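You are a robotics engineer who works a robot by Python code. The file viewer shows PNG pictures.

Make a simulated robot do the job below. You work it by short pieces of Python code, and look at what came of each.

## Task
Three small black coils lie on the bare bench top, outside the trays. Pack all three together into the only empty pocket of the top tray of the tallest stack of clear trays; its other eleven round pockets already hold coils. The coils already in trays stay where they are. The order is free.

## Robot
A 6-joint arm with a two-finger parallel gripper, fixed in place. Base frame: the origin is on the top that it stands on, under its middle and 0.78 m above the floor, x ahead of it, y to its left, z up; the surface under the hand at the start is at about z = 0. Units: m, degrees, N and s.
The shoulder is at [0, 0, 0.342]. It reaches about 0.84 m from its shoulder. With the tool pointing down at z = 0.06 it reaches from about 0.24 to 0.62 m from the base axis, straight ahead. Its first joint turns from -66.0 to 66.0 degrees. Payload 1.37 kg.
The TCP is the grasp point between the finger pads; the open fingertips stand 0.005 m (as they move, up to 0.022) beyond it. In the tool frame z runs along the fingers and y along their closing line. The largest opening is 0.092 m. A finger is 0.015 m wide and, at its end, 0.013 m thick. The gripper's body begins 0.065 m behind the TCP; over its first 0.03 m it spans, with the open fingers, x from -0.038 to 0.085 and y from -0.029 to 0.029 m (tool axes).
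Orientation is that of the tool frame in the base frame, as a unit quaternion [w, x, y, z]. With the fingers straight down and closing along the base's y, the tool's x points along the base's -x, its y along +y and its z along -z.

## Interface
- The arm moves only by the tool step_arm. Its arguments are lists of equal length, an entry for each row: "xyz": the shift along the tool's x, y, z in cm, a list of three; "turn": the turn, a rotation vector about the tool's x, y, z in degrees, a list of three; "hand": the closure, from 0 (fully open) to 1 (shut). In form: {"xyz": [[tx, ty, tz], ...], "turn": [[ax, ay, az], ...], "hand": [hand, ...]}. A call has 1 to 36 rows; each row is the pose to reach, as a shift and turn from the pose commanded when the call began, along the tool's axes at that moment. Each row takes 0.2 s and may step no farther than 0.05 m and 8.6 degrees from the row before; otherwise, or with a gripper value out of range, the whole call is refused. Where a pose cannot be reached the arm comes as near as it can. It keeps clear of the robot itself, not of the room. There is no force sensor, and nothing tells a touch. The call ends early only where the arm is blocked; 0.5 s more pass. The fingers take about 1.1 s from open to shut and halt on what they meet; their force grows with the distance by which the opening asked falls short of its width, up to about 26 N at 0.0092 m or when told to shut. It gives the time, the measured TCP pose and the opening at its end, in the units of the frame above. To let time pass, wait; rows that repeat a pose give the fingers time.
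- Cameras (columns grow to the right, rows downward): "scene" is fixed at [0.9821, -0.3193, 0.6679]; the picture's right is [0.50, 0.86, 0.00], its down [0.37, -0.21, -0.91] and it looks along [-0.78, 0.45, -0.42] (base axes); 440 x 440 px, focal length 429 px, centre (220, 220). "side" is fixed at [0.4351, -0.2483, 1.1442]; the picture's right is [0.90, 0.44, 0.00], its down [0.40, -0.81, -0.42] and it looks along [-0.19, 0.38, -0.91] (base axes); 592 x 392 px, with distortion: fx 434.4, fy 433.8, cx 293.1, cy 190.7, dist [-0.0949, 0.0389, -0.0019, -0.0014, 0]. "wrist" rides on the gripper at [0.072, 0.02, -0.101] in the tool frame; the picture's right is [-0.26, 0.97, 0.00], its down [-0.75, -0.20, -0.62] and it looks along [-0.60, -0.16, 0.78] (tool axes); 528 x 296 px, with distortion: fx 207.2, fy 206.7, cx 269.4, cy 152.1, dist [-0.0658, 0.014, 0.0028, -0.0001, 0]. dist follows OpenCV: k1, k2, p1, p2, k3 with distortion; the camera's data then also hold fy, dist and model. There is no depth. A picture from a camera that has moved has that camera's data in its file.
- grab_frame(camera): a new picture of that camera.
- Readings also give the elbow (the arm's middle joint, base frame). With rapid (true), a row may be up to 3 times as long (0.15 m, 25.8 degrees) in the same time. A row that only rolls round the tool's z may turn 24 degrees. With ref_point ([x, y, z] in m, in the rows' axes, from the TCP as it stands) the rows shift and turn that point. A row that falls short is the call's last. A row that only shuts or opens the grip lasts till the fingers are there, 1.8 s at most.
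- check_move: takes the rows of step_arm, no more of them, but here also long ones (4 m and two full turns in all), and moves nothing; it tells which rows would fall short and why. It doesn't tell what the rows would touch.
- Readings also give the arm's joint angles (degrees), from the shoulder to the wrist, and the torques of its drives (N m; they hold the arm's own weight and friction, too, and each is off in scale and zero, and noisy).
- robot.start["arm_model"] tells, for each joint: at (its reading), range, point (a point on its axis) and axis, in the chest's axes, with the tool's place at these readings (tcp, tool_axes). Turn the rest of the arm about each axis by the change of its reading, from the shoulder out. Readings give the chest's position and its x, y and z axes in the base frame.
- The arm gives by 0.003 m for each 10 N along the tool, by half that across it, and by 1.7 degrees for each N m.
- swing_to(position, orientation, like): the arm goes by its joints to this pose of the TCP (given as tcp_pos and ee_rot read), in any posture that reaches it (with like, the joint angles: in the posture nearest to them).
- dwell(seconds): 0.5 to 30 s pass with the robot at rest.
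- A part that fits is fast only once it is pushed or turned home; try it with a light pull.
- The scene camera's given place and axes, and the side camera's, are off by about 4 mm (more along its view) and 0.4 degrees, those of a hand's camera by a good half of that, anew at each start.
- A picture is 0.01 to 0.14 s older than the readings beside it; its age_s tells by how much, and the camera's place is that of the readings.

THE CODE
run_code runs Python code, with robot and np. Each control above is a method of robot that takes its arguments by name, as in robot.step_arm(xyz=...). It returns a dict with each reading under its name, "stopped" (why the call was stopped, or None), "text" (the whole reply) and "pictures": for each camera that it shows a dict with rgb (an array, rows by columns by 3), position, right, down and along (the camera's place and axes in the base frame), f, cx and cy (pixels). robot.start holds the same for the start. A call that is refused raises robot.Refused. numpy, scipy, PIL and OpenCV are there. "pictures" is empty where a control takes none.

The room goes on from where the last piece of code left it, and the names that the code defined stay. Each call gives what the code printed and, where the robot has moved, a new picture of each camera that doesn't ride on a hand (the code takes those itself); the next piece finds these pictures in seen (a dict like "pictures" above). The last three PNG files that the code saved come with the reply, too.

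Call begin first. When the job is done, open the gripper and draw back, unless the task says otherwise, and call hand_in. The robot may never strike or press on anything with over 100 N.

Request:
begin()

```text
The code runs in /workdir/runs/start0.
clock: 0.0
tcp_pos: [0.3265, -0.11, 0.6024]
ee_rot: [0.001, 0.0, 1.0, -0.001]
opening: 0.0922
joint angles: [18.6, 8.1, 0.0, 66.6, -0.1, 105.2, -18.6]
joint torques: [-0.11, -5.21, 0.04, -3.21, -0.02, -0.01, 0.0]
elbow: [0.0768, -0.0269, 0.6931]
chest position: [-0.0004, -0.0002, 0.341]
chest axes: [[1.0, 0.0004, 0.0], [-0.0004, 1.0, 0.0], [0.0, 0.0, 1.0]]
at 0 s; pictures: scene, side
```

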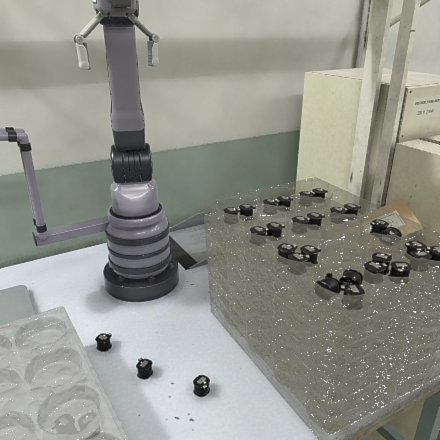

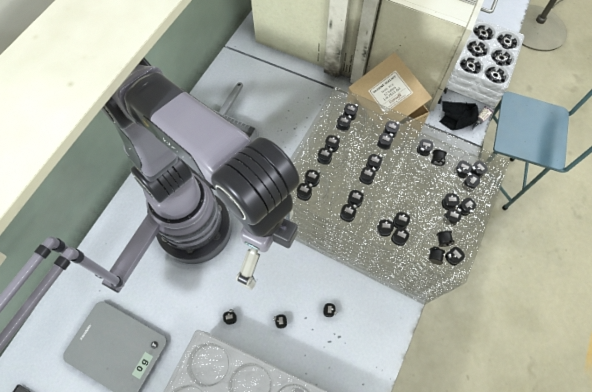

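```python
import numpy as np, cv2
from PIL import Image
print(robot.start.keys())
print(robot.start['arm_model'])
print(robot.start['text'])
def save(p,name,s=2,crop=None):
    a=p['rgb'] if isinstance(p,dict) else p
    if crop: a=a[crop[1]:crop[3],crop[0]:crop[2]]
    a=cv2.resize(np.ascontiguousarray(a),None,fx=s,fy=s,interpolation=cv2.INTER_CUBIC)
    Image.fromarray(a).save(name)
P0=robot.start['pictures']
for k,v in P0.items(): print(k,{a:b for a,b in v.items() if a!='rgb'})
save(P0['scene'],'scene.png',2.5)
save(P0['side'],'side.png',2.5)
w=robot.grab_frame(camera='wrist')
print(w.keys(), w['text'])
print({a:b for a,b in w['pictures']['wrist'].items() if a!='rgb'})
save(w['pictures']['wrist'],'wrist.png',2.5)
```

```text
dict_keys(['stopped', 'text', 'clock', 'tcp_pos', 'ee_rot', 'opening', 'joint angles', 'joint torques', 'elbow', 'chest position', 'chest axes', 'pictures', 'arm_model'])
{'at': [18.62, 8.1, 0.0, 66.64, -0.09, 105.18, -18.6], 'range': [[-64.0, 64.0], [-84.0, 118.0], [0.0, 0.0], [2.0, 147.0], [-164.0, 164.0], [-115.0, 115.0], [-172.0, 172.0]], 'point': [[0.0, 0.0, -0.122], [0.0, 0.0, 0.0], [0.0144, -0.0048, 0.1065], [0.0764, -0.0257, 0.3506], [0.1512, -0.0509, 0.4037], [0.3263, -0.1099, 0.4541], [0.3263, -0.11, 0.3861]], 'axis': [[0.0, 0.0, -1.0], [0.3192, 0.9477, 0.0], [0.0, 0.0, 0.0], [0.3192, 0.9477, 0.0], [0.9142, -0.308, 0.2633], [0.3196, 0.9475, -0.0015], [0.0009, -0.0019, -1.0]], 'slides': [False, False, False, False, False, False, False], 'tcp': [0.3265, -0.1103, 0.2601], 'tool_axes': [[-1.0, 0.0007, -0.0009], [0.0007, 1.0, -0.0019], [0.0009, -0.0019, -1.0]]}
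clock: 0.0
tcp_pos: [0.3265, -0.11, 0.6024]
ee_rot: [0.001, 0.0, 1.0, -0.001]
opening: 0.0922
joint angles: [18.6, 8.1, 0.0, 66.6, -0.1, 105.2, -18.6]
joint torques: [-0.11, -5.21, 0.04, -3.21, -0.02, -0.01, 0.0]
elbow: [0.0768, -0.0269, 0.6931]
chest position: [-0.0004, -0.0002, 0.341]
chest axes: [[1.0, 0.0004, 0.0], [-0.0004, 1.0, 0.0], [0.0, 0.0, 1.0]]
scene {'position': array([ 0.9821, -0.3193,  0.6679]), 'right': array([0.5023, 0.8647, 0.    ]), 'down': array([ 0.3668, -0.2131, -0.9056]), 'along': array([-0.783 ,  0.4549, -0.4242]), 'f': 429.3, 'cx': 220.0, 'cy': 220.0, 'age_s': 0.035}
wrist {'position': array([ 0.2544, -0.0921,  0.7032]), 'right': array([ 0.2627,  0.9649, -0.0012]), 'down': array([ 0.7526, -0.2042,  0.626 ]), 'along': array([ 0.6038, -0.1654, -0.7798]), 'f': 207.2, 'cx': 269.4, 'cy': 152.1, 'fy': 206.7, 'dist': array([-0.0658,  0.014 ,  0.0028, -0.0001,  0.    ]), 'model': 'radial', 'age_s': 0.042}
side {'position': array([ 0.4351, -0.2483,  1.1442]), 'right': array([0.8959, 0.4442, 0.    ]), 'down': array([ 0.4024, -0.8116, -0.4237]), 'along': array([-0.1882,  0.3796, -0.9058]), 'f': 434.4, 'cx': 293.1, 'cy': 190.7, 'fy': 433.8, 'dist': array([-0.0949,  0.0389, -0.0019, -0.0014,  0.    ]), 'model': 'radial', 'age_s': 0.022}
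dict_keys(['stopped', 'text', 'taken', 'pictures']) taken
{'position': array([ 0.2544, -0.0921,  0.7032]), 'right': array([ 0.2627,  0.9649, -0.0012]), 'down': array([ 0.7526, -0.2042,  0.626 ]), 'along': array([ 0.6038, -0.1654, -0.7798]), 'f': 207.2, 'cx': 269.4, 'cy': 152.1, 'fy': 206.7, 'dist': array([-0.0658,  0.014 ,  0.0028, -0.0001,  0.    ]), 'model': 'radial', 'age_s': 0.042}
at 0 s; pictures: scene.png, side.png, wrist.png
```

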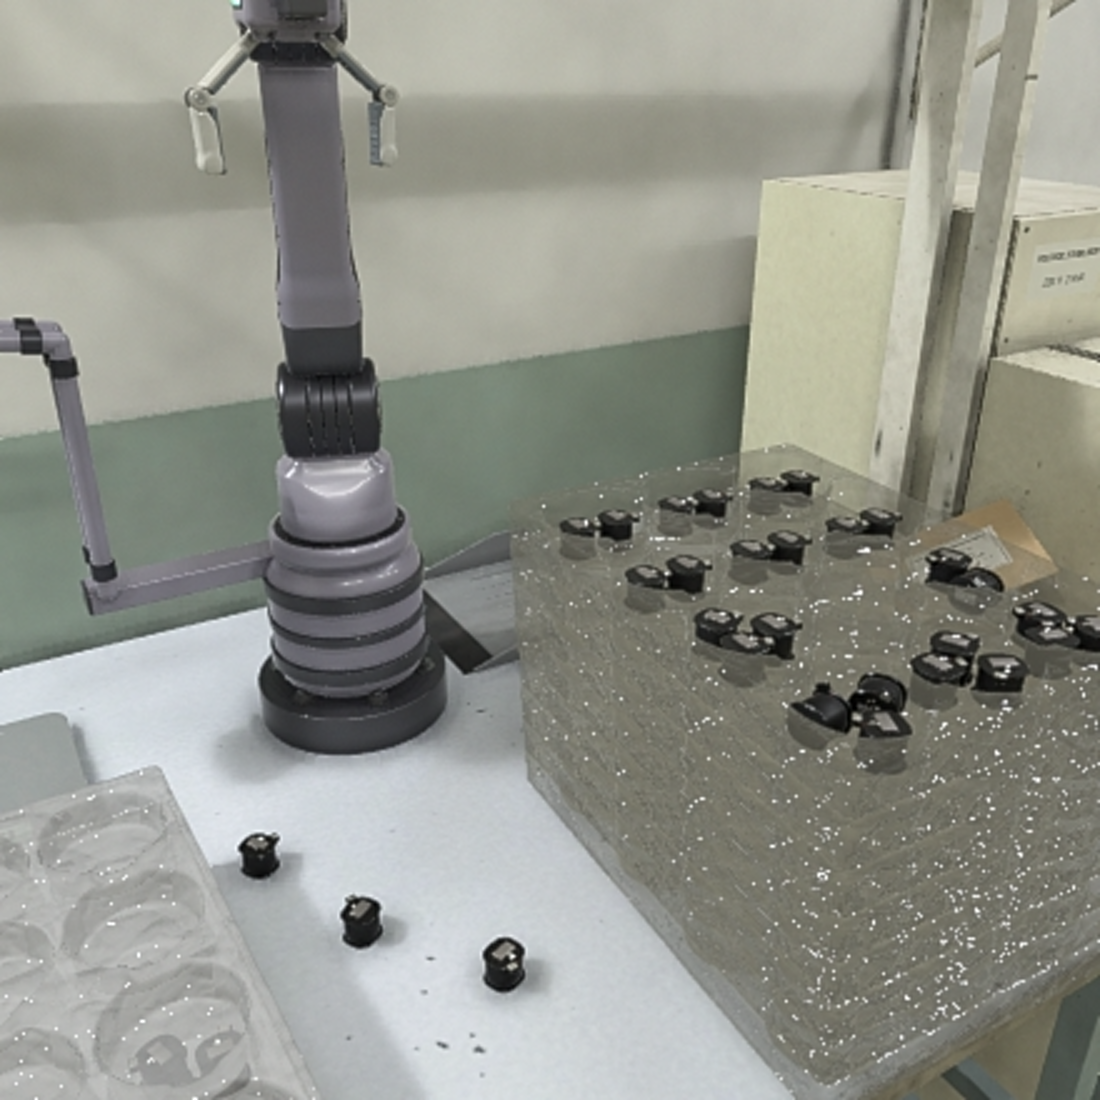

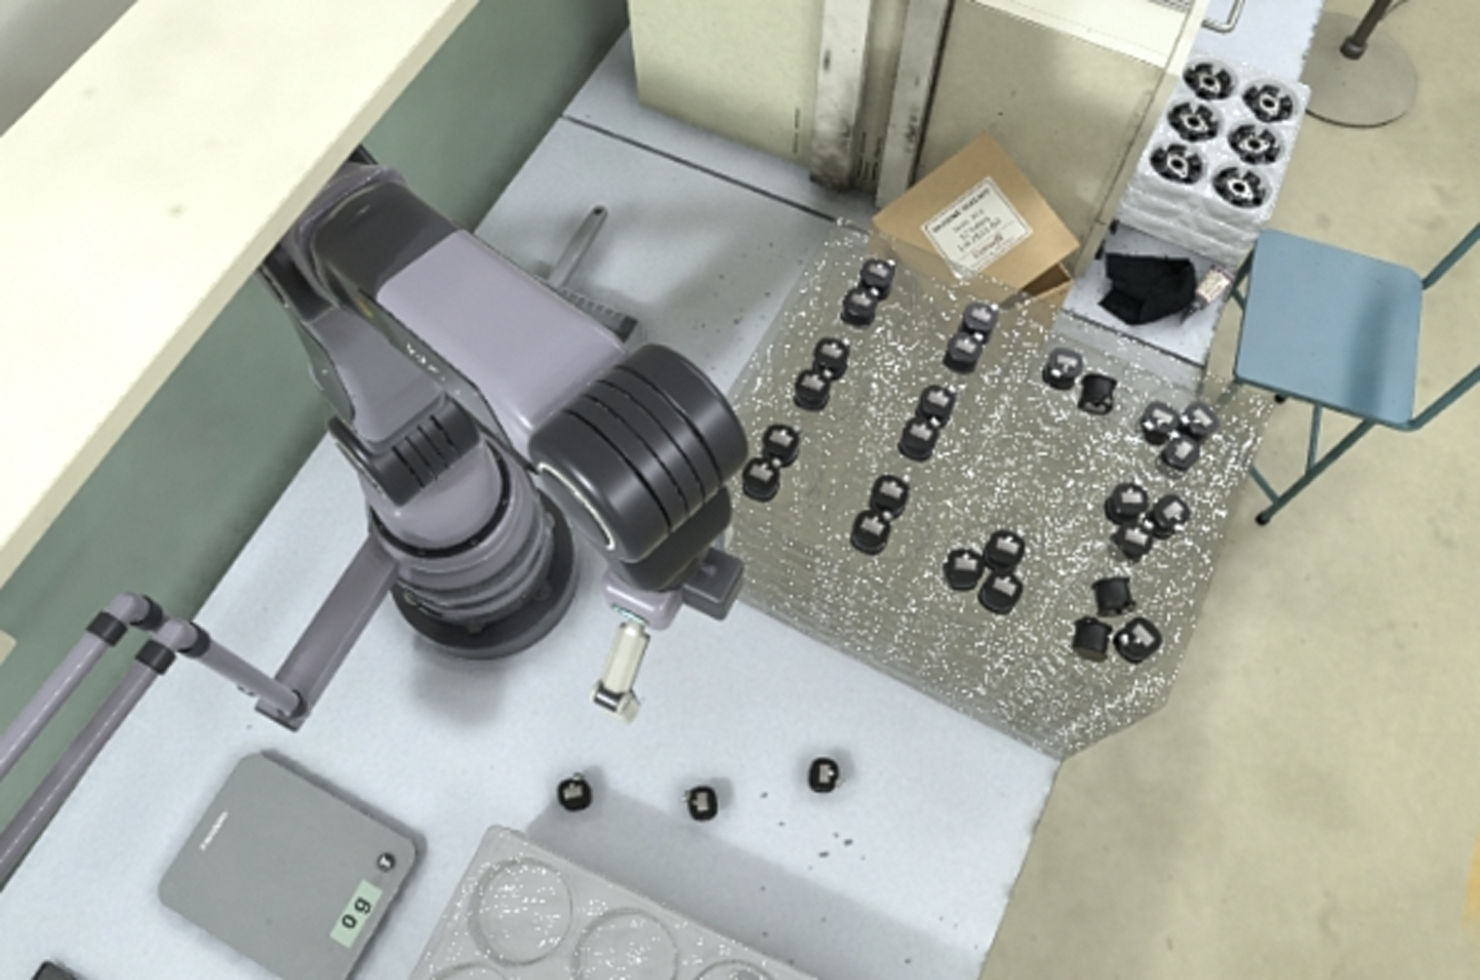

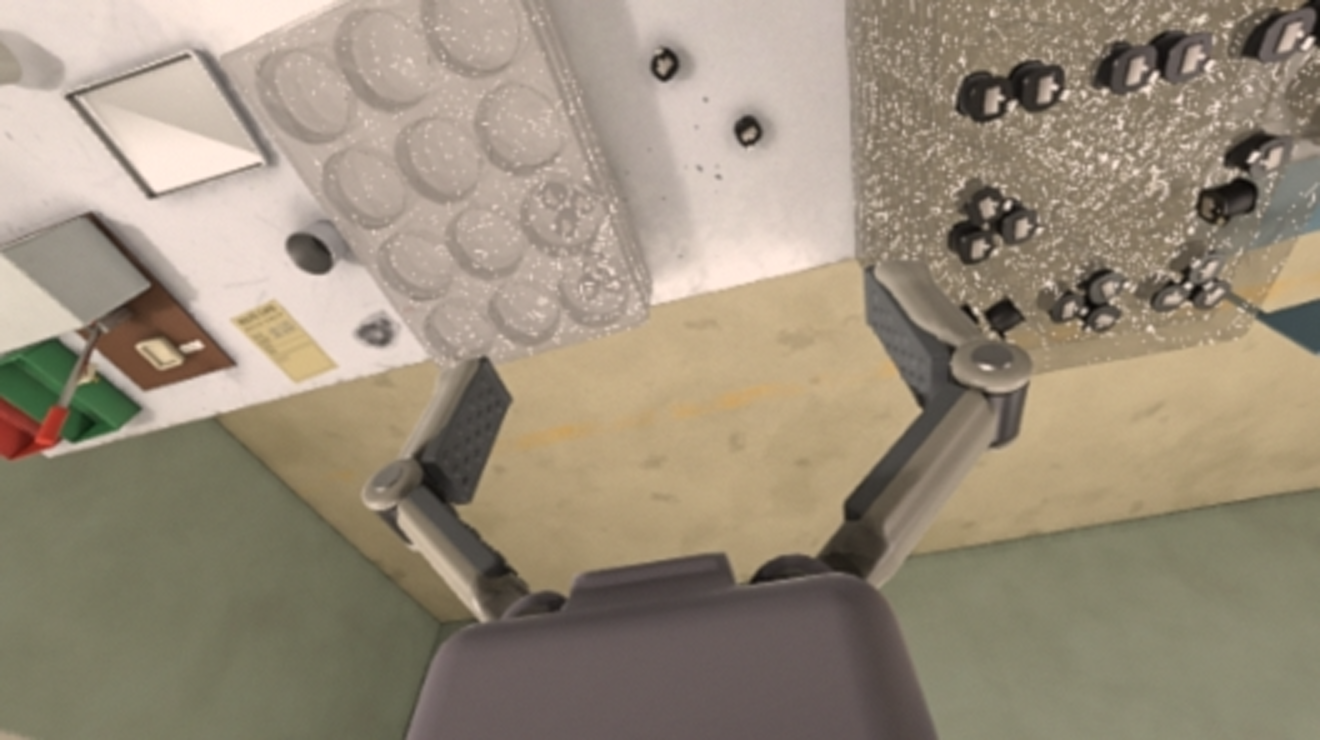

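```python
from scipy.spatial.transform import Rotation as Rot
def KD(p):
    K=np.array([[p['f'],0,p['cx']],[0,p.get('fy',p['f']),p['cy']],[0,0,1.]])
    D=np.array(p['dist'],float) if 'dist' in p else np.zeros(5)
    return K,D
def RC(p): return np.array([p['right'],p['down'],p['along']],float)
def ray(p,u,v):
    K,D=KD(p)
    n=cv2.undistortPointsIter(np.array([[[u,v]]],float),K,D,None,None,(3,50,1e-9))[0,0]
    d=RC(p).T@np.array([n[0],n[1],1.]); return np.array(p['position'],float),d/np.linalg.norm(d)
def proj(p,X):
    K,D=KD(p); X=np.atleast_2d(np.array(X,float))
    c=(X-p['position'])@RC(p).T
    return cv2.projectPoints(c,np.zeros(3),np.zeros(3),K,D)[0][:,0]
def onz(p,u,v,z):
    o,d=ray(p,u,v); return o+d*(z-o[2])/d[2]
def tri(obs):
    A=np.zeros((3,3));b=np.zeros(3)
    rs=[ray(*o) for o in obs]
    for o,d in rs:
        M=np.eye(3)-np.outer(d,d);A+=M;b+=M@o
    X=np.linalg.solve(A,b)
    return X,[np.linalg.norm(np.cross(X-o,d)) for o,d in rs]
np.set_printoptions(precision=4,suppress=True)
S=P0['scene'];D_=P0['side'];W0=w['pictures']['wrist']
pairs={'c1':((259,843),(574,791)),'c2':((361,908),(702,802)),'c3':((504,951),(824,773)),
'r1a':((578,524),(762,475)),'r1b':((617,517),(780,438)),'r1f':((798,476),(877,270)),
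'r2a':((648,573),(871,527)),'r2b':((688,564),(890,490)),'r2c':((750,547),(919,435)),'r2d':((789,539),(937,399)),
'r3a':((718,618),(964,566)),'r3b':((775,622),(1005,547)),'r3c':((745,640),(1001,590)),
'r4a':((953,640),(1128,498)),'r4b':((1001,663),(1171,513)),'r4c':((938,662),(1136,539))}
for k,(a,b) in pairs.items():
    print(k,*tri([(S,a[0]/2.5,a[1]/2.5),(D_,b[0]/2.5,b[1]/2.5)]))
save(S,'a.png',6,(70,310,230,410))
save(D_,'b.png',4,(280,70,520,320))
save(D_,'c.png',7,(200,280,360,350))
```

```text
c1 [ 0.2182 -0.1673  0.0417] [np.float64(0.0006267183988966024), np.float64(0.0006267183988966049)]
c2 [ 0.3373 -0.1197  0.0427] [np.float64(0.0003181129118253802), np.float64(0.0003181129118253541)]
c3 [ 0.4336 -0.0404  0.0412] [np.float64(0.0008576145585989648), np.float64(0.0008576145585989191)]
r1a [0.2825 0.1148 0.3066] [np.float64(0.00048539849093168935), np.float64(0.0004853984909317174)]
r1b [0.2805 0.1552 0.3035] [np.float64(0.0004499830251409562), np.float64(0.0004499830251410959)]
r1f [0.2863 0.3553 0.3045] [np.float64(0.0013954283358655081), np.float64(0.0013954283358653498)]
r2a [0.3852 0.1135 0.3048] [np.float64(0.00033631405763029614), np.float64(0.0003363140576303766)]
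r2b [0.3859 0.1518 0.3037] [np.float64(0.00041471094220365976), np.float64(0.0004147109422036546)]
r2c [0.3883 0.2112 0.3053] [np.float64(0.00015239731239239824), np.float64(0.00015239731239232308)]
r2d [0.3888 0.2525 0.3032] [np.float64(0.0005786621171318613), np.float64(0.0005786621171318513)]
r3a [0.4683 0.1155 0.3046] [np.float64(0.00020358898392082455), np.float64(0.0002035889839208673)]
r3b [0.4931 0.1463 0.3048] [np.float64(5.8706250341180244e-05), np.float64(5.8706250341323934e-05)]
r3c [0.5038 0.1095 0.3059] [np.float64(0.0009312764770640481), np.float64(0.0009312764770641926)]
r4a [0.5728 0.2349 0.3048] [np.float64(0.0008065945656265928), np.float64(0.0008065945656266877)]
r4b [0.6105 0.237  0.3058] [np.float64(0.0011968077081415348), np.float64(0.0011968077081414652)]
r4c [0.5903 0.2003 0.307 ] [np.float64(0.000782403966234795), np.float64(0.0007824039662347473)]
at 0 s; pictures: a.png, b.png, c.png
```

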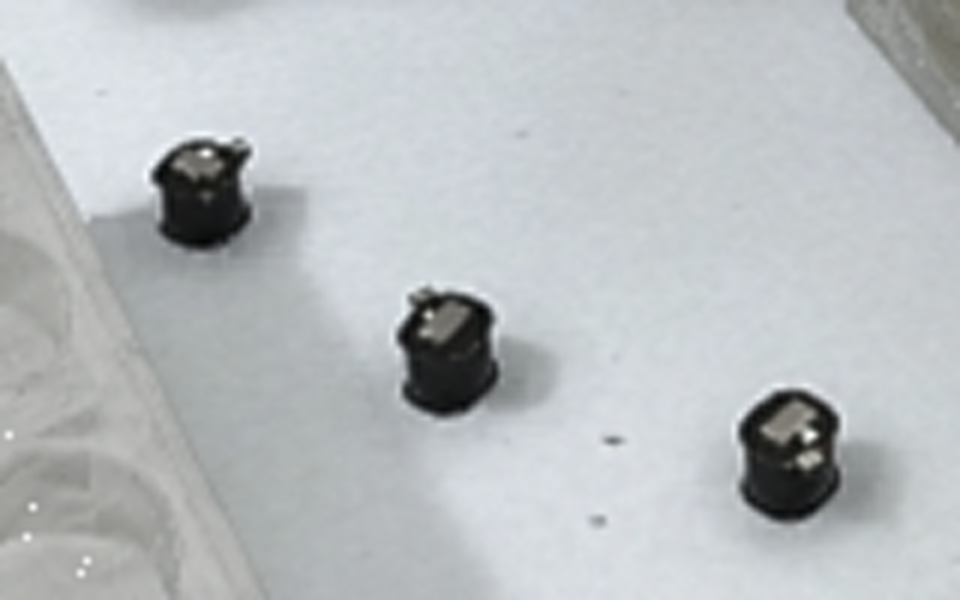

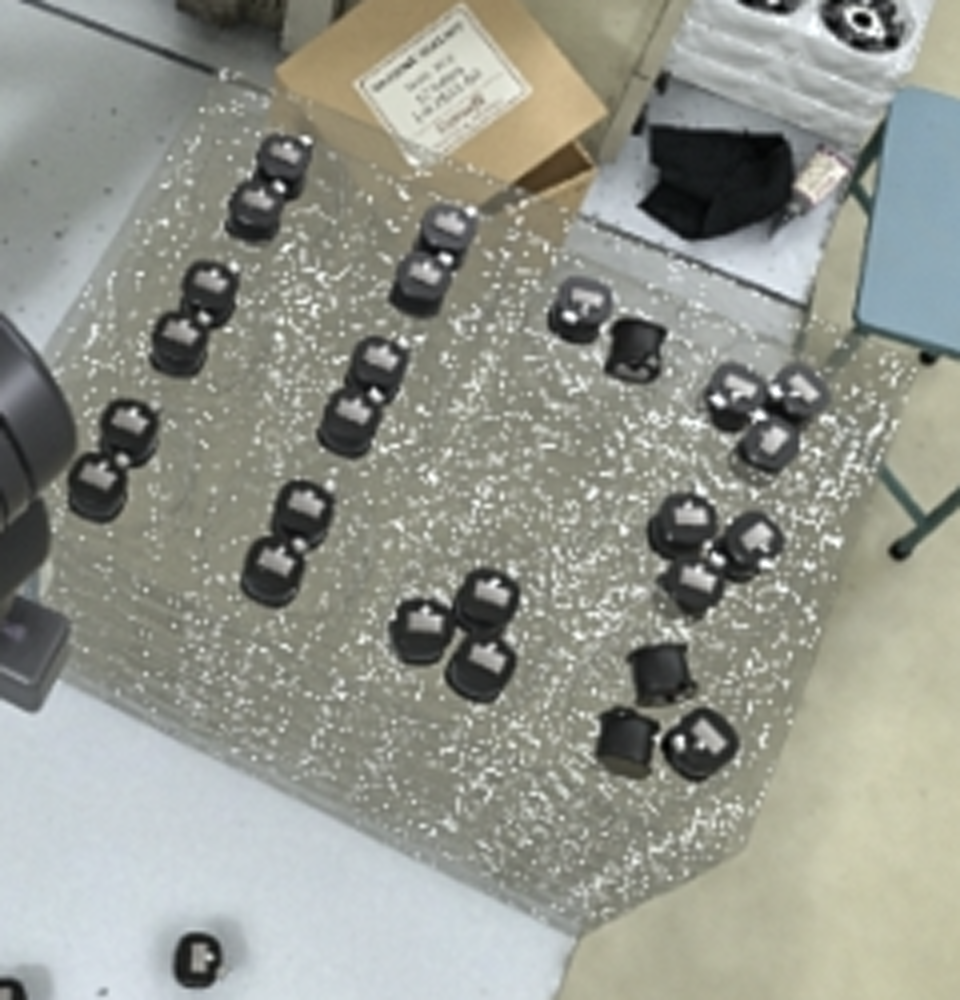

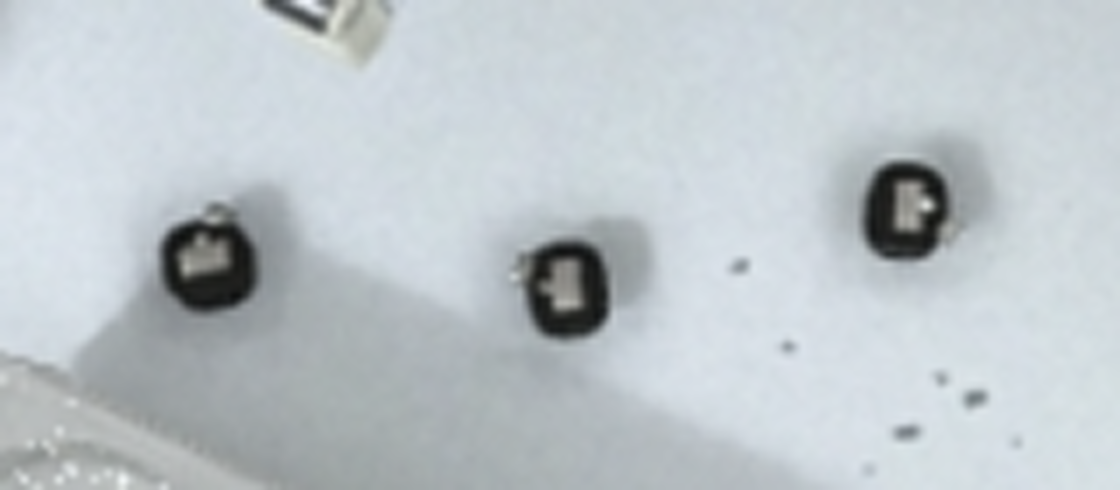

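```python
def q2R(q): return Rot.from_quat([q[1],q[2],q[3],q[0]]).as_matrix()
RD=np.array([[-1,0,0],[0,1,0],[0,0,-1.]])
def Rz(a): return Rot.from_euler('z',a,degrees=True).as_matrix()
def Rax(ax,a): 
    ax=np.array(ax,float); return Rot.from_rotvec(ax/np.linalg.norm(ax)*np.radians(a)).as_matrix()
def Rt(yaw=0,tilt=0):  # tilt about tool y
    return Rz(yaw)@RD@Rax([0,1,0],tilt)
class St: pass
st=St(); st.p=np.array(robot.start['tcp_pos']); st.R=q2R(robot.start['ee_rot']); st.h=0.; st.r=robot.start
def rows(p,R,h,v=0.03,w_=7,ease=True):
    dp=st.R.T@(np.array(p)-st.p); rv=np.degrees(Rot.from_matrix(st.R.T@R).as_rotvec())
    n=max(1,int(np.ceil(max(np.linalg.norm(dp)/v,np.linalg.norm(rv)/w_))))
    if ease and n>1:
        n=n+2; wts=np.ones(n); wts[0]=.4; wts[-1]=.25; wts[-2]=.7; t=np.cumsum(wts)/wts.sum()
    else: t=np.arange(1,n+1)/n
    return dict(xyz=[list(map(float,dp*100*s)) for s in t],turn=[list(map(float,rv*s)) for s in t],hand=[float(h)]*n)
def rep(r):
    R=q2R(r['ee_rot']); 
    print('t',r['clock'],'tcp',r['tcp_pos'],'err mm',np.round((np.array(r['tcp_pos'])-st.p)*1000,1),'rot err',np.round(np.degrees(Rot.from_matrix(R@st.R.T).as_rotvec()),2),'open',r['opening'],'stopped',r['stopped'],'\n   q',r['joint angles'],'tq',r['joint torques'])
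def go(p=None,R=None,h=None,v=0.03,w_=7,quiet=False):
    p=st.p.copy() if p is None else np.array(p,float); R=st.R.copy() if R is None else R; h=st.h if h is None else h
    a=rows(p,R,h,v,w_)
    if len(a['hand'])>36:
        pm=(p+st.p)/2; Rm=st.R@Rot.from_rotvec(Rot.from_matrix(st.R.T@R).as_rotvec()/2).as_matrix()
        go(pm,Rm,h,v,w_,True); return go(p,R,h,v,w_,quiet)
    r=robot.step_arm(**a); st.p=p; st.R=R; st.h=h; st.r=r
    if not quiet or r['stopped']: rep(r)
    if r['stopped']:
        print(r['text']); st.p=np.array(r['tcp_pos']); st.R=q2R(r['ee_rot']); raise RuntimeError('stopped')
    return r
def chk(p,R):
    r=robot.check_move(**rows(p,R,st.h,0.045,8,False)); print(r['text'])
def wr(name=None,s=2.5,crop=None):
    p=robot.grab_frame(camera='wrist')['pictures']['wrist']
    if name: save(p,name,s,crop)
    return p
chk([0.46,0.2,0.45],Rt(0,0))
go([0.42,0.15,0.52],Rt(0,0))
go([0.47,0.22,0.42],Rt(0,0))
W1=wr('w1.png')
```

```text
every row is in reach
t 2.9 tcp [0.4214, 0.1488, 0.5212] err mm [ 1.4 -1.2  1.2] rot err [-0.11 -0.11  0.  ] open 0.0922 stopped None 
   q [-19.6, 23.1, 0.0, 62.0, -0.1, 94.9, 19.6] tq [-0.62, -7.54, 0.03, -3.49, 0.06, 0.02, 0.08]
t 4.7 tcp [0.4699, 0.22, 0.4195] err mm [-0.1  0.  -0.5] rot err [-0.11  0.    0.  ] open 0.0922 stopped None 
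   q [-25.1, 36.1, 0.0, 60.1, -0.1, 83.9, 25.1] tq [-0.36, -10.13, 0.06, -3.26, 0.0, -0.06, 0.01]
at 5 s; pictures: scene, side, w1.png
```

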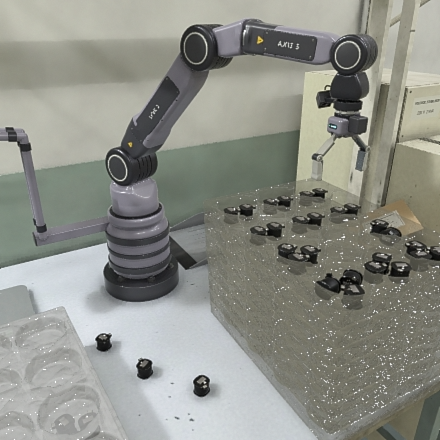

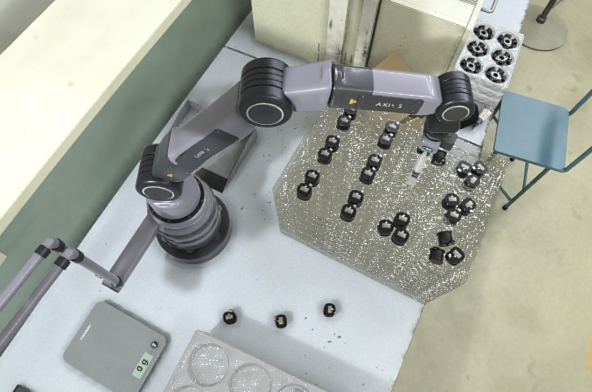

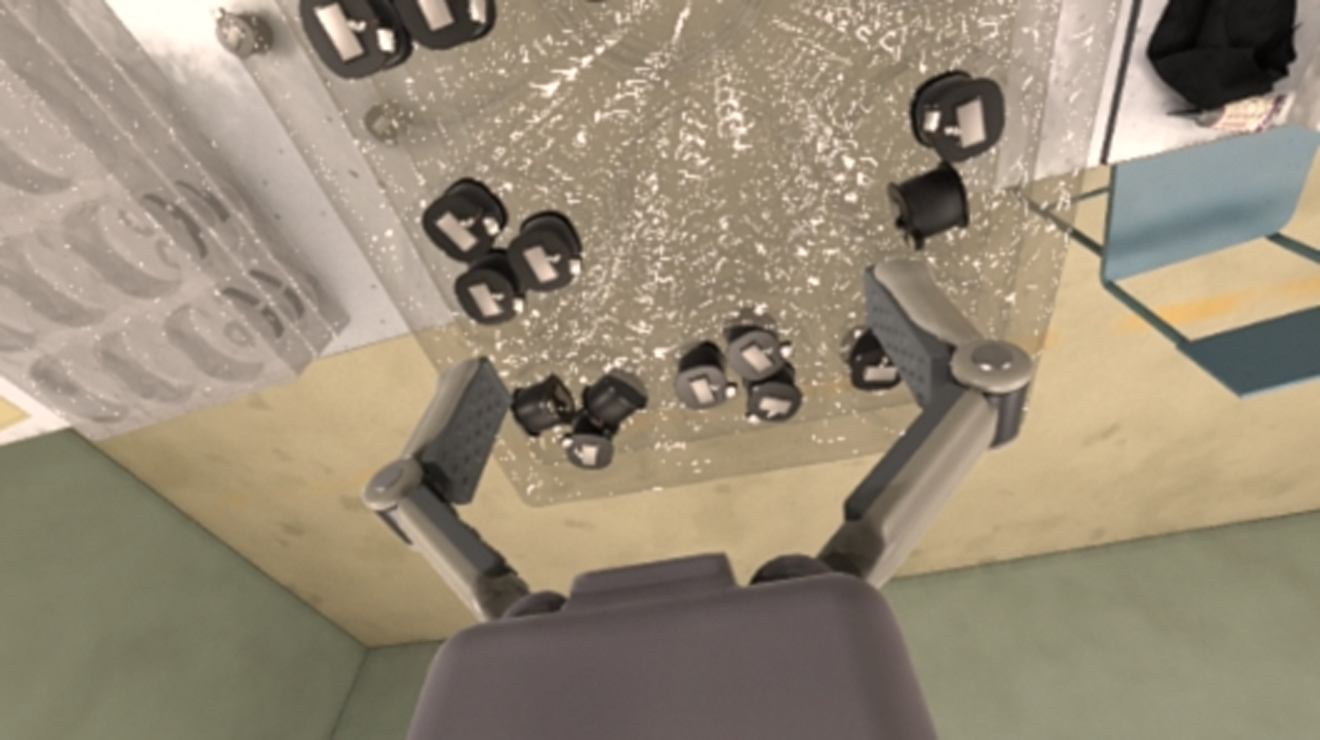

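```python
views=[W1]
go([0.45,0.22,0.42],Rt(0,22)); views.append(wr('w1.png'))
go([0.46,0.22,0.36],Rt(0,18)); views.append(wr('w2.png'))
go([0.42,0.22,0.48],Rt(0,15)); views.append(wr('w3.png'))
```

```text
t 6.4 tcp [0.4505, 0.2191, 0.4188] err mm [ 0.5 -0.9 -1.2] rot err [-0.09 -0.1   0.13] open 0.0922 stopped None 
   q [-22.8, 48.0, 0.0, 40.2, 8.9, 111.9, 24.6] tq [-0.32, -11.23, -0.08, -3.17, 0.08, 0.1, -0.02]
t 7.6 tcp [0.4593, 0.2191, 0.3594] err mm [-0.7 -0.9 -0.6] rot err [ 0.   -0.05  0.  ] open 0.0922 stopped None 
   q [-22.8, 46.8, 0.0, 53.5, 6.9, 96.3, 22.6] tq [-0.09, -11.56, -0.06, -3.34, 0.07, 0.12, -0.04]
t 9.3 tcp [0.421, 0.2203, 0.4809] err mm [1.  0.3 0.9] rot err [-0.1   0.51  0.13] open 0.0922 stopped None 
   q [-25.0, 38.3, 0.0, 45.0, 6.8, 110.7, 26.7] tq [-0.29, -9.78, 0.0, -3.14, 0.11, 0.12, 0.03]
at 9 s; pictures: scene, side, w1.png, w2.png, w3.png
```

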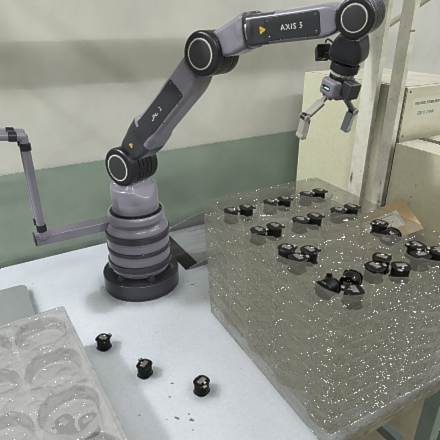

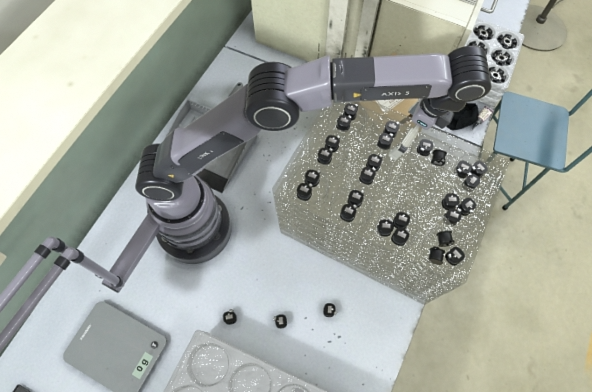

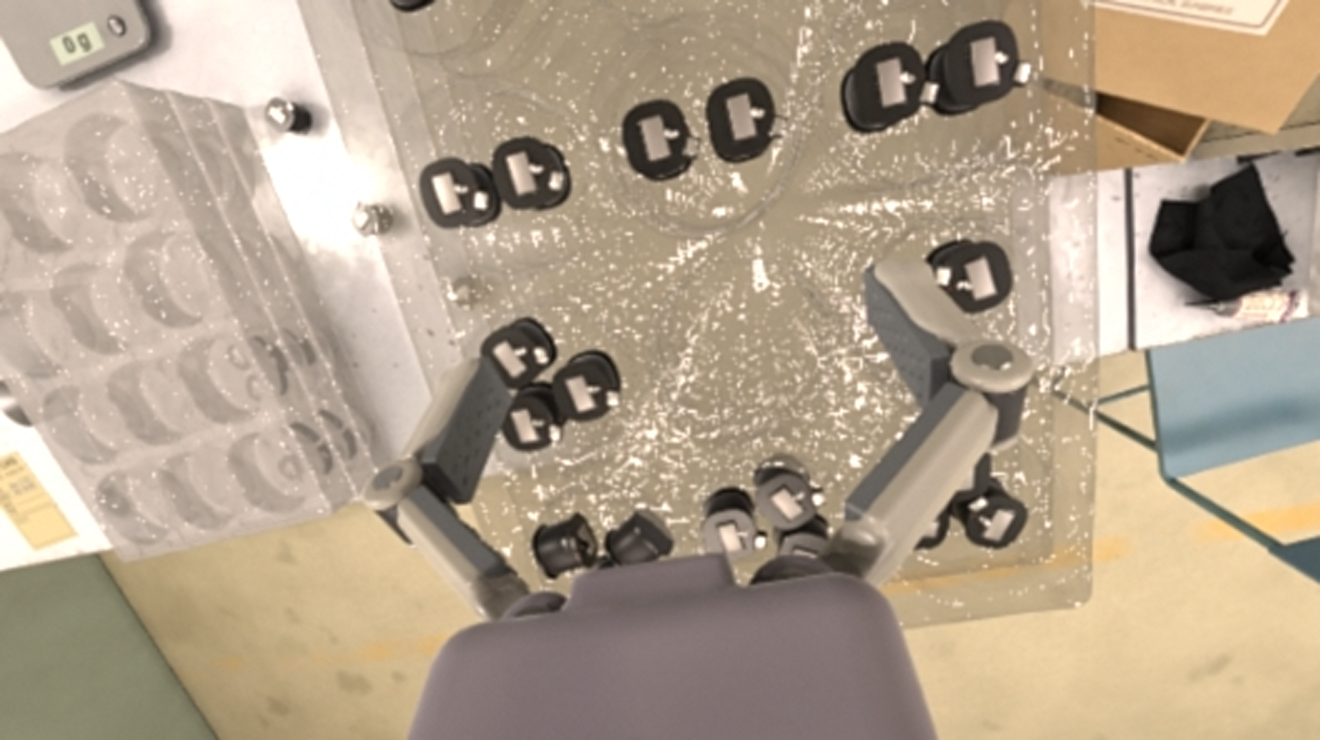

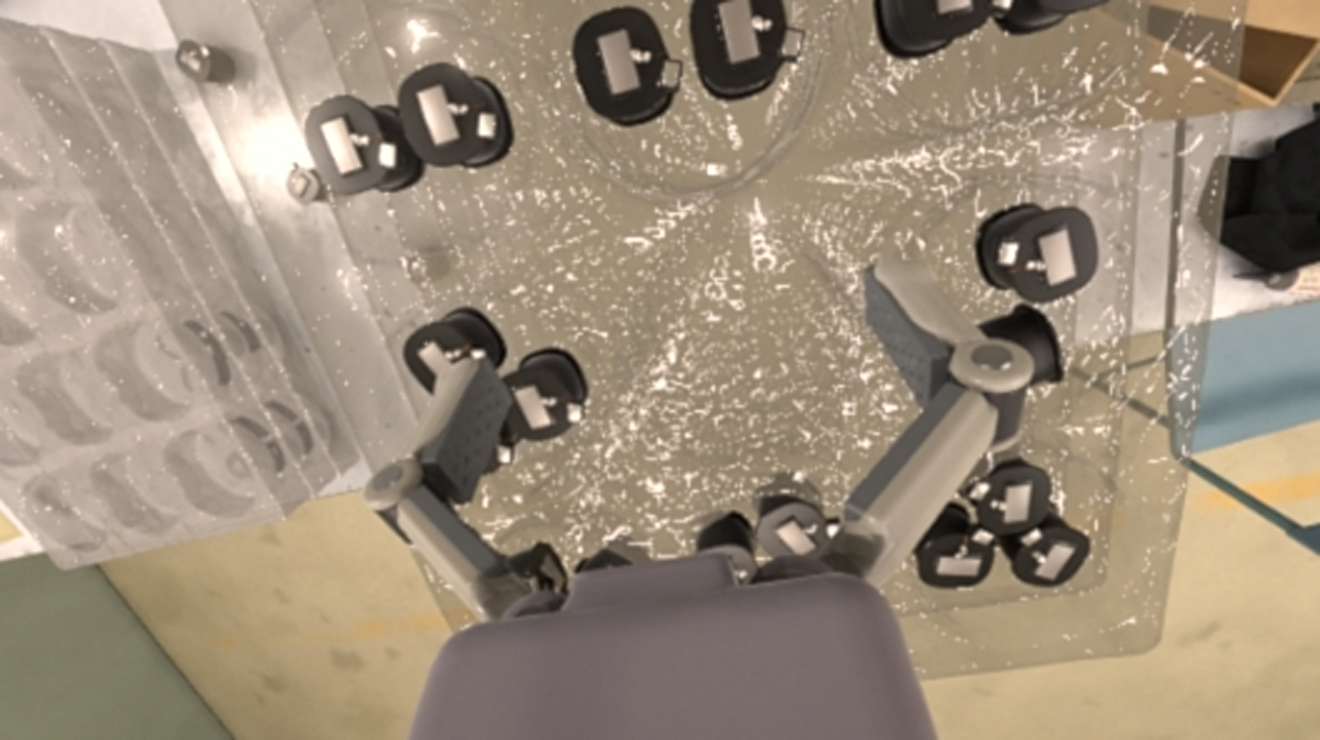

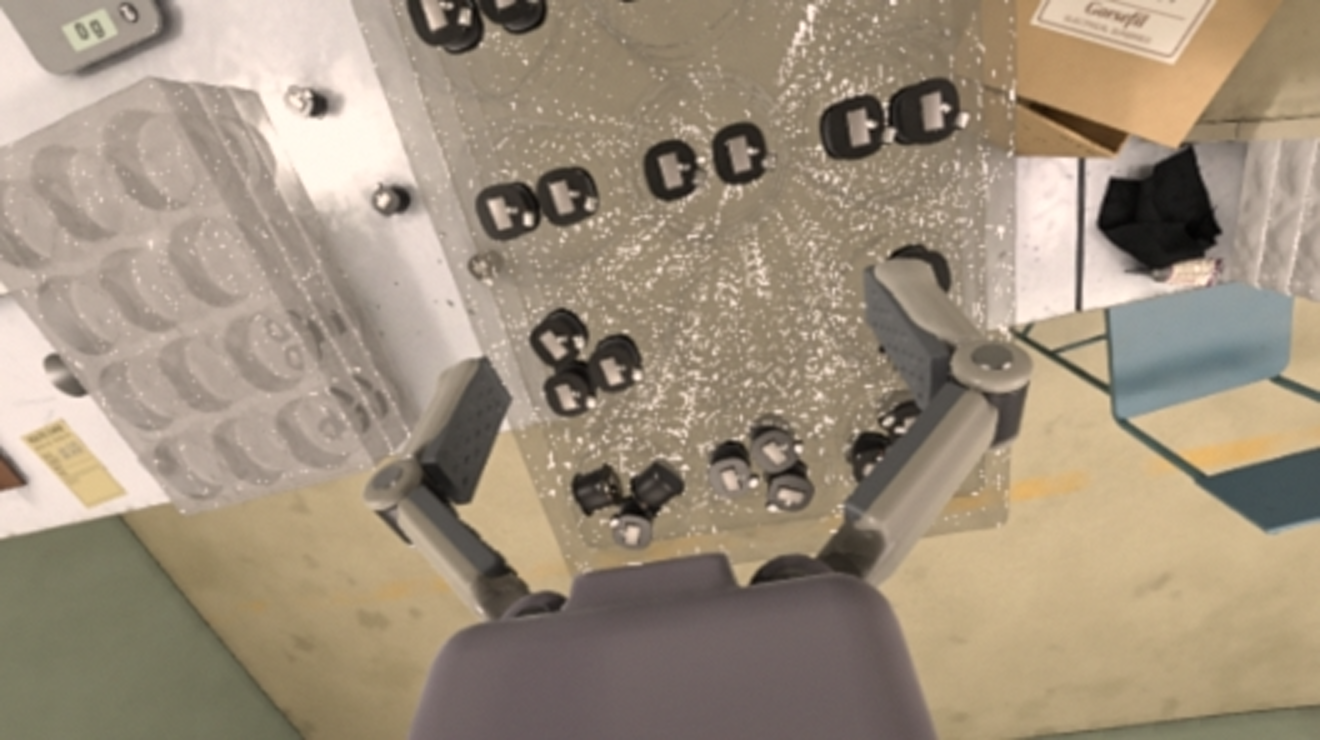

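```python
CAM=np.array([0.072,0.02,-0.101])
def camat(c,R): return np.array(c)-R@CAM
def ortho(p,cx,cy,z,half=0.08,res=0.0002,grid=0.02):
    n=int(2*half/res)
    # image right = +y, down = +x
    ys=cy-half+(np.arange(n)+.5)*res; xs=cx-half+(np.arange(n)+.5)*res
    X,Y=np.meshgrid(xs,ys,indexing='ij')
    c=(np.stack([X,Y,np.full_like(X,z)],-1)-p['position'])@RC(p).T
    K,D=KD(p); x=c[...,0]/c[...,2]; y=c[...,1]/c[...,2]; r2=x*x+y*y
    f=1+D[0]*r2+D[1]*r2*r2
    xd=x*f+2*D[2]*x*y+D[3]*(r2+2*x*x); yd=y*f+D[2]*(r2+2*y*y)+2*D[3]*x*y
    im=cv2.remap(np.ascontiguousarray(p['rgb']),(K[0,0]*xd+K[0,2]).astype(np.float32),(K[1,1]*yd+K[1,2]).astype(np.float32),cv2.INTER_CUBIC)
    if grid:
        for g in np.arange(np.ceil((cx-half)/grid)*grid,cx+half,grid):
            i=int((g-cx+half)/res); cv2.line(im,(0,i),(12,i),(255,0,0),1); cv2.putText(im,'%.2f'%g,(14,i+4),0,0.4,(255,0,0),1)
        for g in np.arange(np.ceil((cy-half)/grid)*grid,cy+half,grid):
            i=int((g-cy+half)/res); cv2.line(im,(i,0),(i,12),(255,0,0),1); cv2.putText(im,'%.2f'%g,(i-14,24),0,0.4,(255,0,0),1)
    return im
R=Rt(0,20)
go(camat([0.491,0.228,0.47],R),R); views.append(wr('w1.png'))
Image.fromarray(ortho(views[-1],0.491,0.228,0.295)).save('o1.png')
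go(camat([0.491,0.228,0.53],R),R); views.append(wr())
Image.fromarray(ortho(views[-1],0.491,0.228,0.295)).save('o2.png')
```

```text
t 10.9 tcp [0.5027, 0.2087, 0.3744] err mm [-21.4   0.7  23.9] rot err [ 0.   -1.11  0.  ] open 0.0922 stopped None 
   q [-20.3, 60.9, 0.0, 21.2, 7.2, 115.4, 22.3] tq [0.13, -12.2, 0.08, -2.89, 0.03, 0.08, -0.03]
t 11.4 tcp [0.5013, 0.2101, 0.3805] err mm [-22.8   2.1 -30. ] rot err [ 0.   -1.24  0.  ] open 0.0922 stopped None 
   q [-20.4, 60.3, 0.0, 21.2, 7.2, 115.9, 22.5] tq [-0.31, -12.02, -0.05, -3.21, 0.09, 0.2, 0.03]
at 11 s; pictures: scene, side, w1.png, o1.png, o2.png
```

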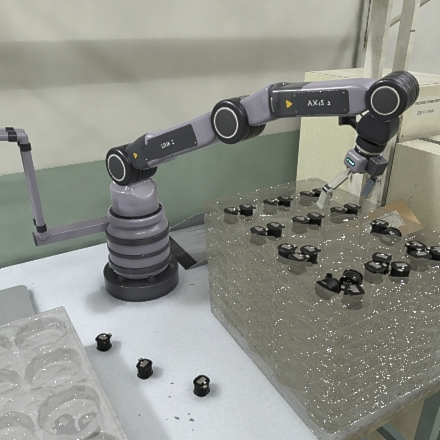

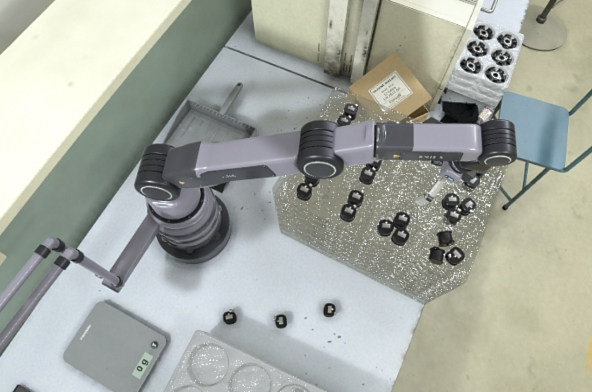

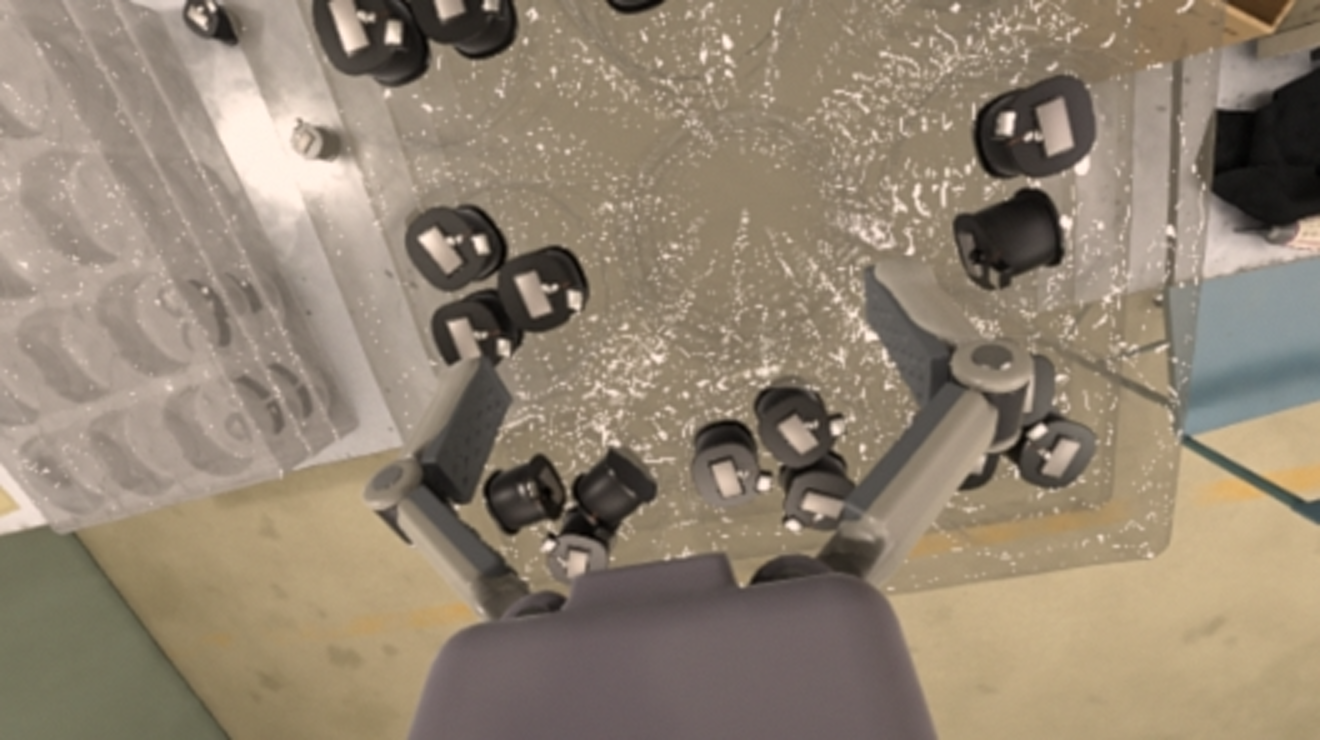

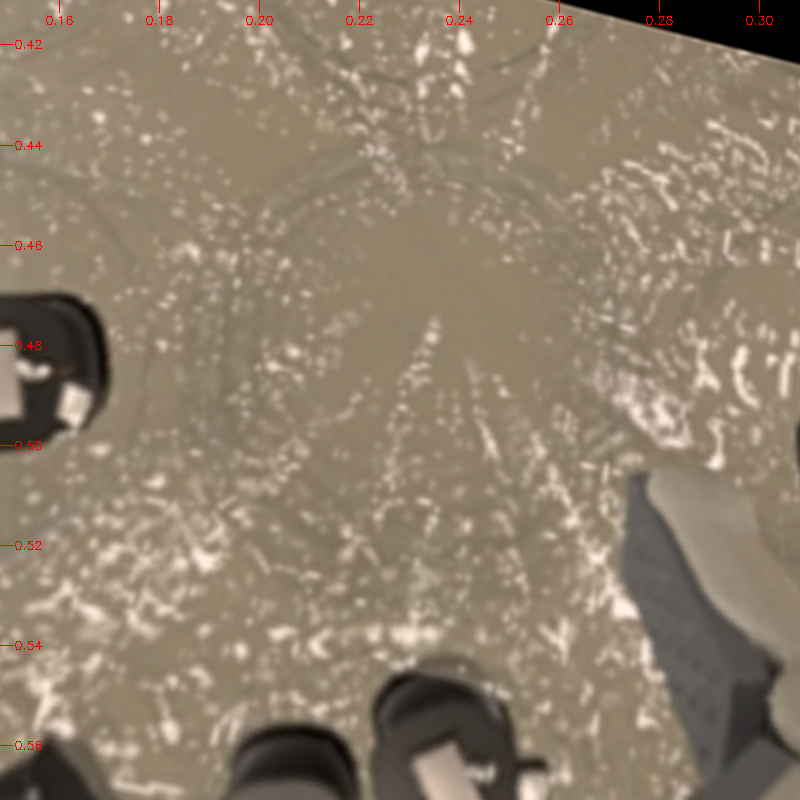

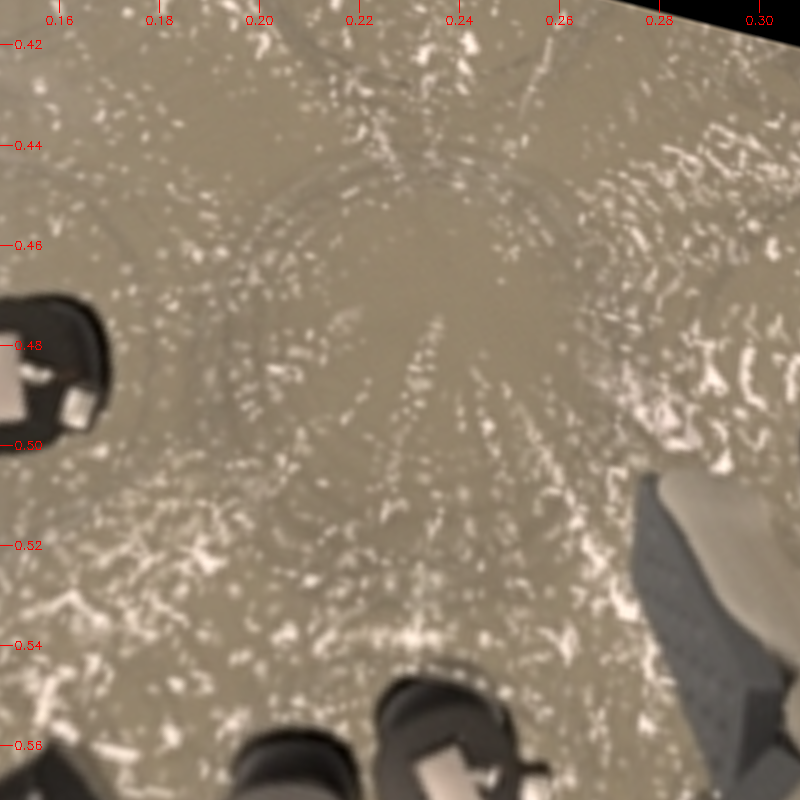

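```python
print(st.r['text'])
def sync():
    st.p=np.array(st.r['tcp_pos']); st.R=q2R(st.r['ee_rot'])
sync()
go(st.p+[-0.02,0,0.015],Rt(0,12))
print(st.r['text'])
sync()
_go=go
def go(p=None,R=None,h=None,v=0.03,w_=7,quiet=False,check=True):
    p=st.p.copy() if p is None else np.array(p,float); R=st.R.copy() if R is None else R; h=st.h if h is None else h
    a=rows(p,R,h,v,w_)
    if len(a['hand'])>36:
        pm=(p+st.p)/2; Rm=st.R@Rot.from_rotvec(Rot.from_matrix(st.R.T@R).as_rotvec()/2).as_matrix()
        go(pm,Rm,h,v,w_,True); return go(p,R,h,v,w_,quiet)
    if check:
        t=robot.check_move(**a)['text']
        if 'every row is in reach' not in t: print(t); raise RuntimeError('not in reach')
    r=robot.step_arm(**a); st.p=p; st.R=R; st.h=h; st.r=r
    if not quiet or r['stopped']: rep(r)
    if r['stopped'] or np.linalg.norm(np.array(r['tcp_pos'])-p)>0.008:
        print(r['text']); sync(); raise RuntimeError('stopped')
    return r
R=Rt(0,12)
go(camat([0.488,0.23,0.46],R),R); views.append(wr('w1.png'))
Image.fromarray(ortho(views[-1],0.491,0.228,0.295)).save('o1.png')
```

```text
clock: 11.4
tcp_pos: [0.5013, 0.2101, 0.3805]
ee_rot: [-0.163, 0.0, 0.987, 0.0]
opening: 0.0922
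joint angles: [-20.4, 60.3, 0.0, 21.2, 7.2, 115.9, 22.5]
joint torques: [-0.31, -12.02, -0.05, -3.21, 0.09, 0.2, 0.03]
elbow: [0.3054, 0.1143, 0.4956]
out of reach, approached as far as the arm can: row 2 (row 2: joint 5 at its end (1 is at the shoulder); short by 0.019 m and 0.0 degrees)
joints allow a turn about the tool's z of: [150.0, -190.0]
chest position: [-0.0004, -0.0002, 0.341]
chest axes: [[1.0, 0.0, 0.0], [0.0, 1.0, 0.0], [0.0, 0.0, 1.0]]
t 12.2 tcp [0.4808, 0.2089, 0.3956] err mm [-0.5 -1.2  0.1] rot err [ 0.23 -0.29 -0.02] open 0.0922 stopped None 
   q [-21.8, 45.8, 0.0, 47.2, 4.6, 97.8, 22.0] tq [-0.09, -10.74, 0.11, -3.59, 0.03, 0.16, 0.02]
clock: 12.2
tcp_pos: [0.4808, 0.2089, 0.3956]
ee_rot: [-0.102, 0.0, 0.995, 0.002]
opening: 0.0922
joint angles: [-21.8, 45.8, 0.0, 47.2, 4.6, 97.8, 22.0]
joint torques: [-0.09, -10.74, 0.11, -3.59, 0.03, 0.16, 0.02]
elbow: [0.2571, 0.1039, 0.5694]
joints allow a turn about the tool's z of: [150.0, -190.0]
chest position: [-0.0004, -0.0002, 0.341]
chest axes: [[1.0, 0.0, 0.0], [0.0, 1.0, 0.0], [0.0, 0.0, 1.0]]
t 13.6 tcp [0.5343, 0.2098, 0.3434] err mm [-3.1 -0.2 -2.8] rot err [-0.23 -0.07  0.02] open 0.0922 stopped None 
   q [-20.1, 66.0, 0.0, 14.9, 4.2, 110.4, 21.2] tq [-0.47, -13.09, 0.01, -3.13, 0.05, 0.05, 0.01]
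at 14 s; pictures: scene, side, w1.png, o1.png
```

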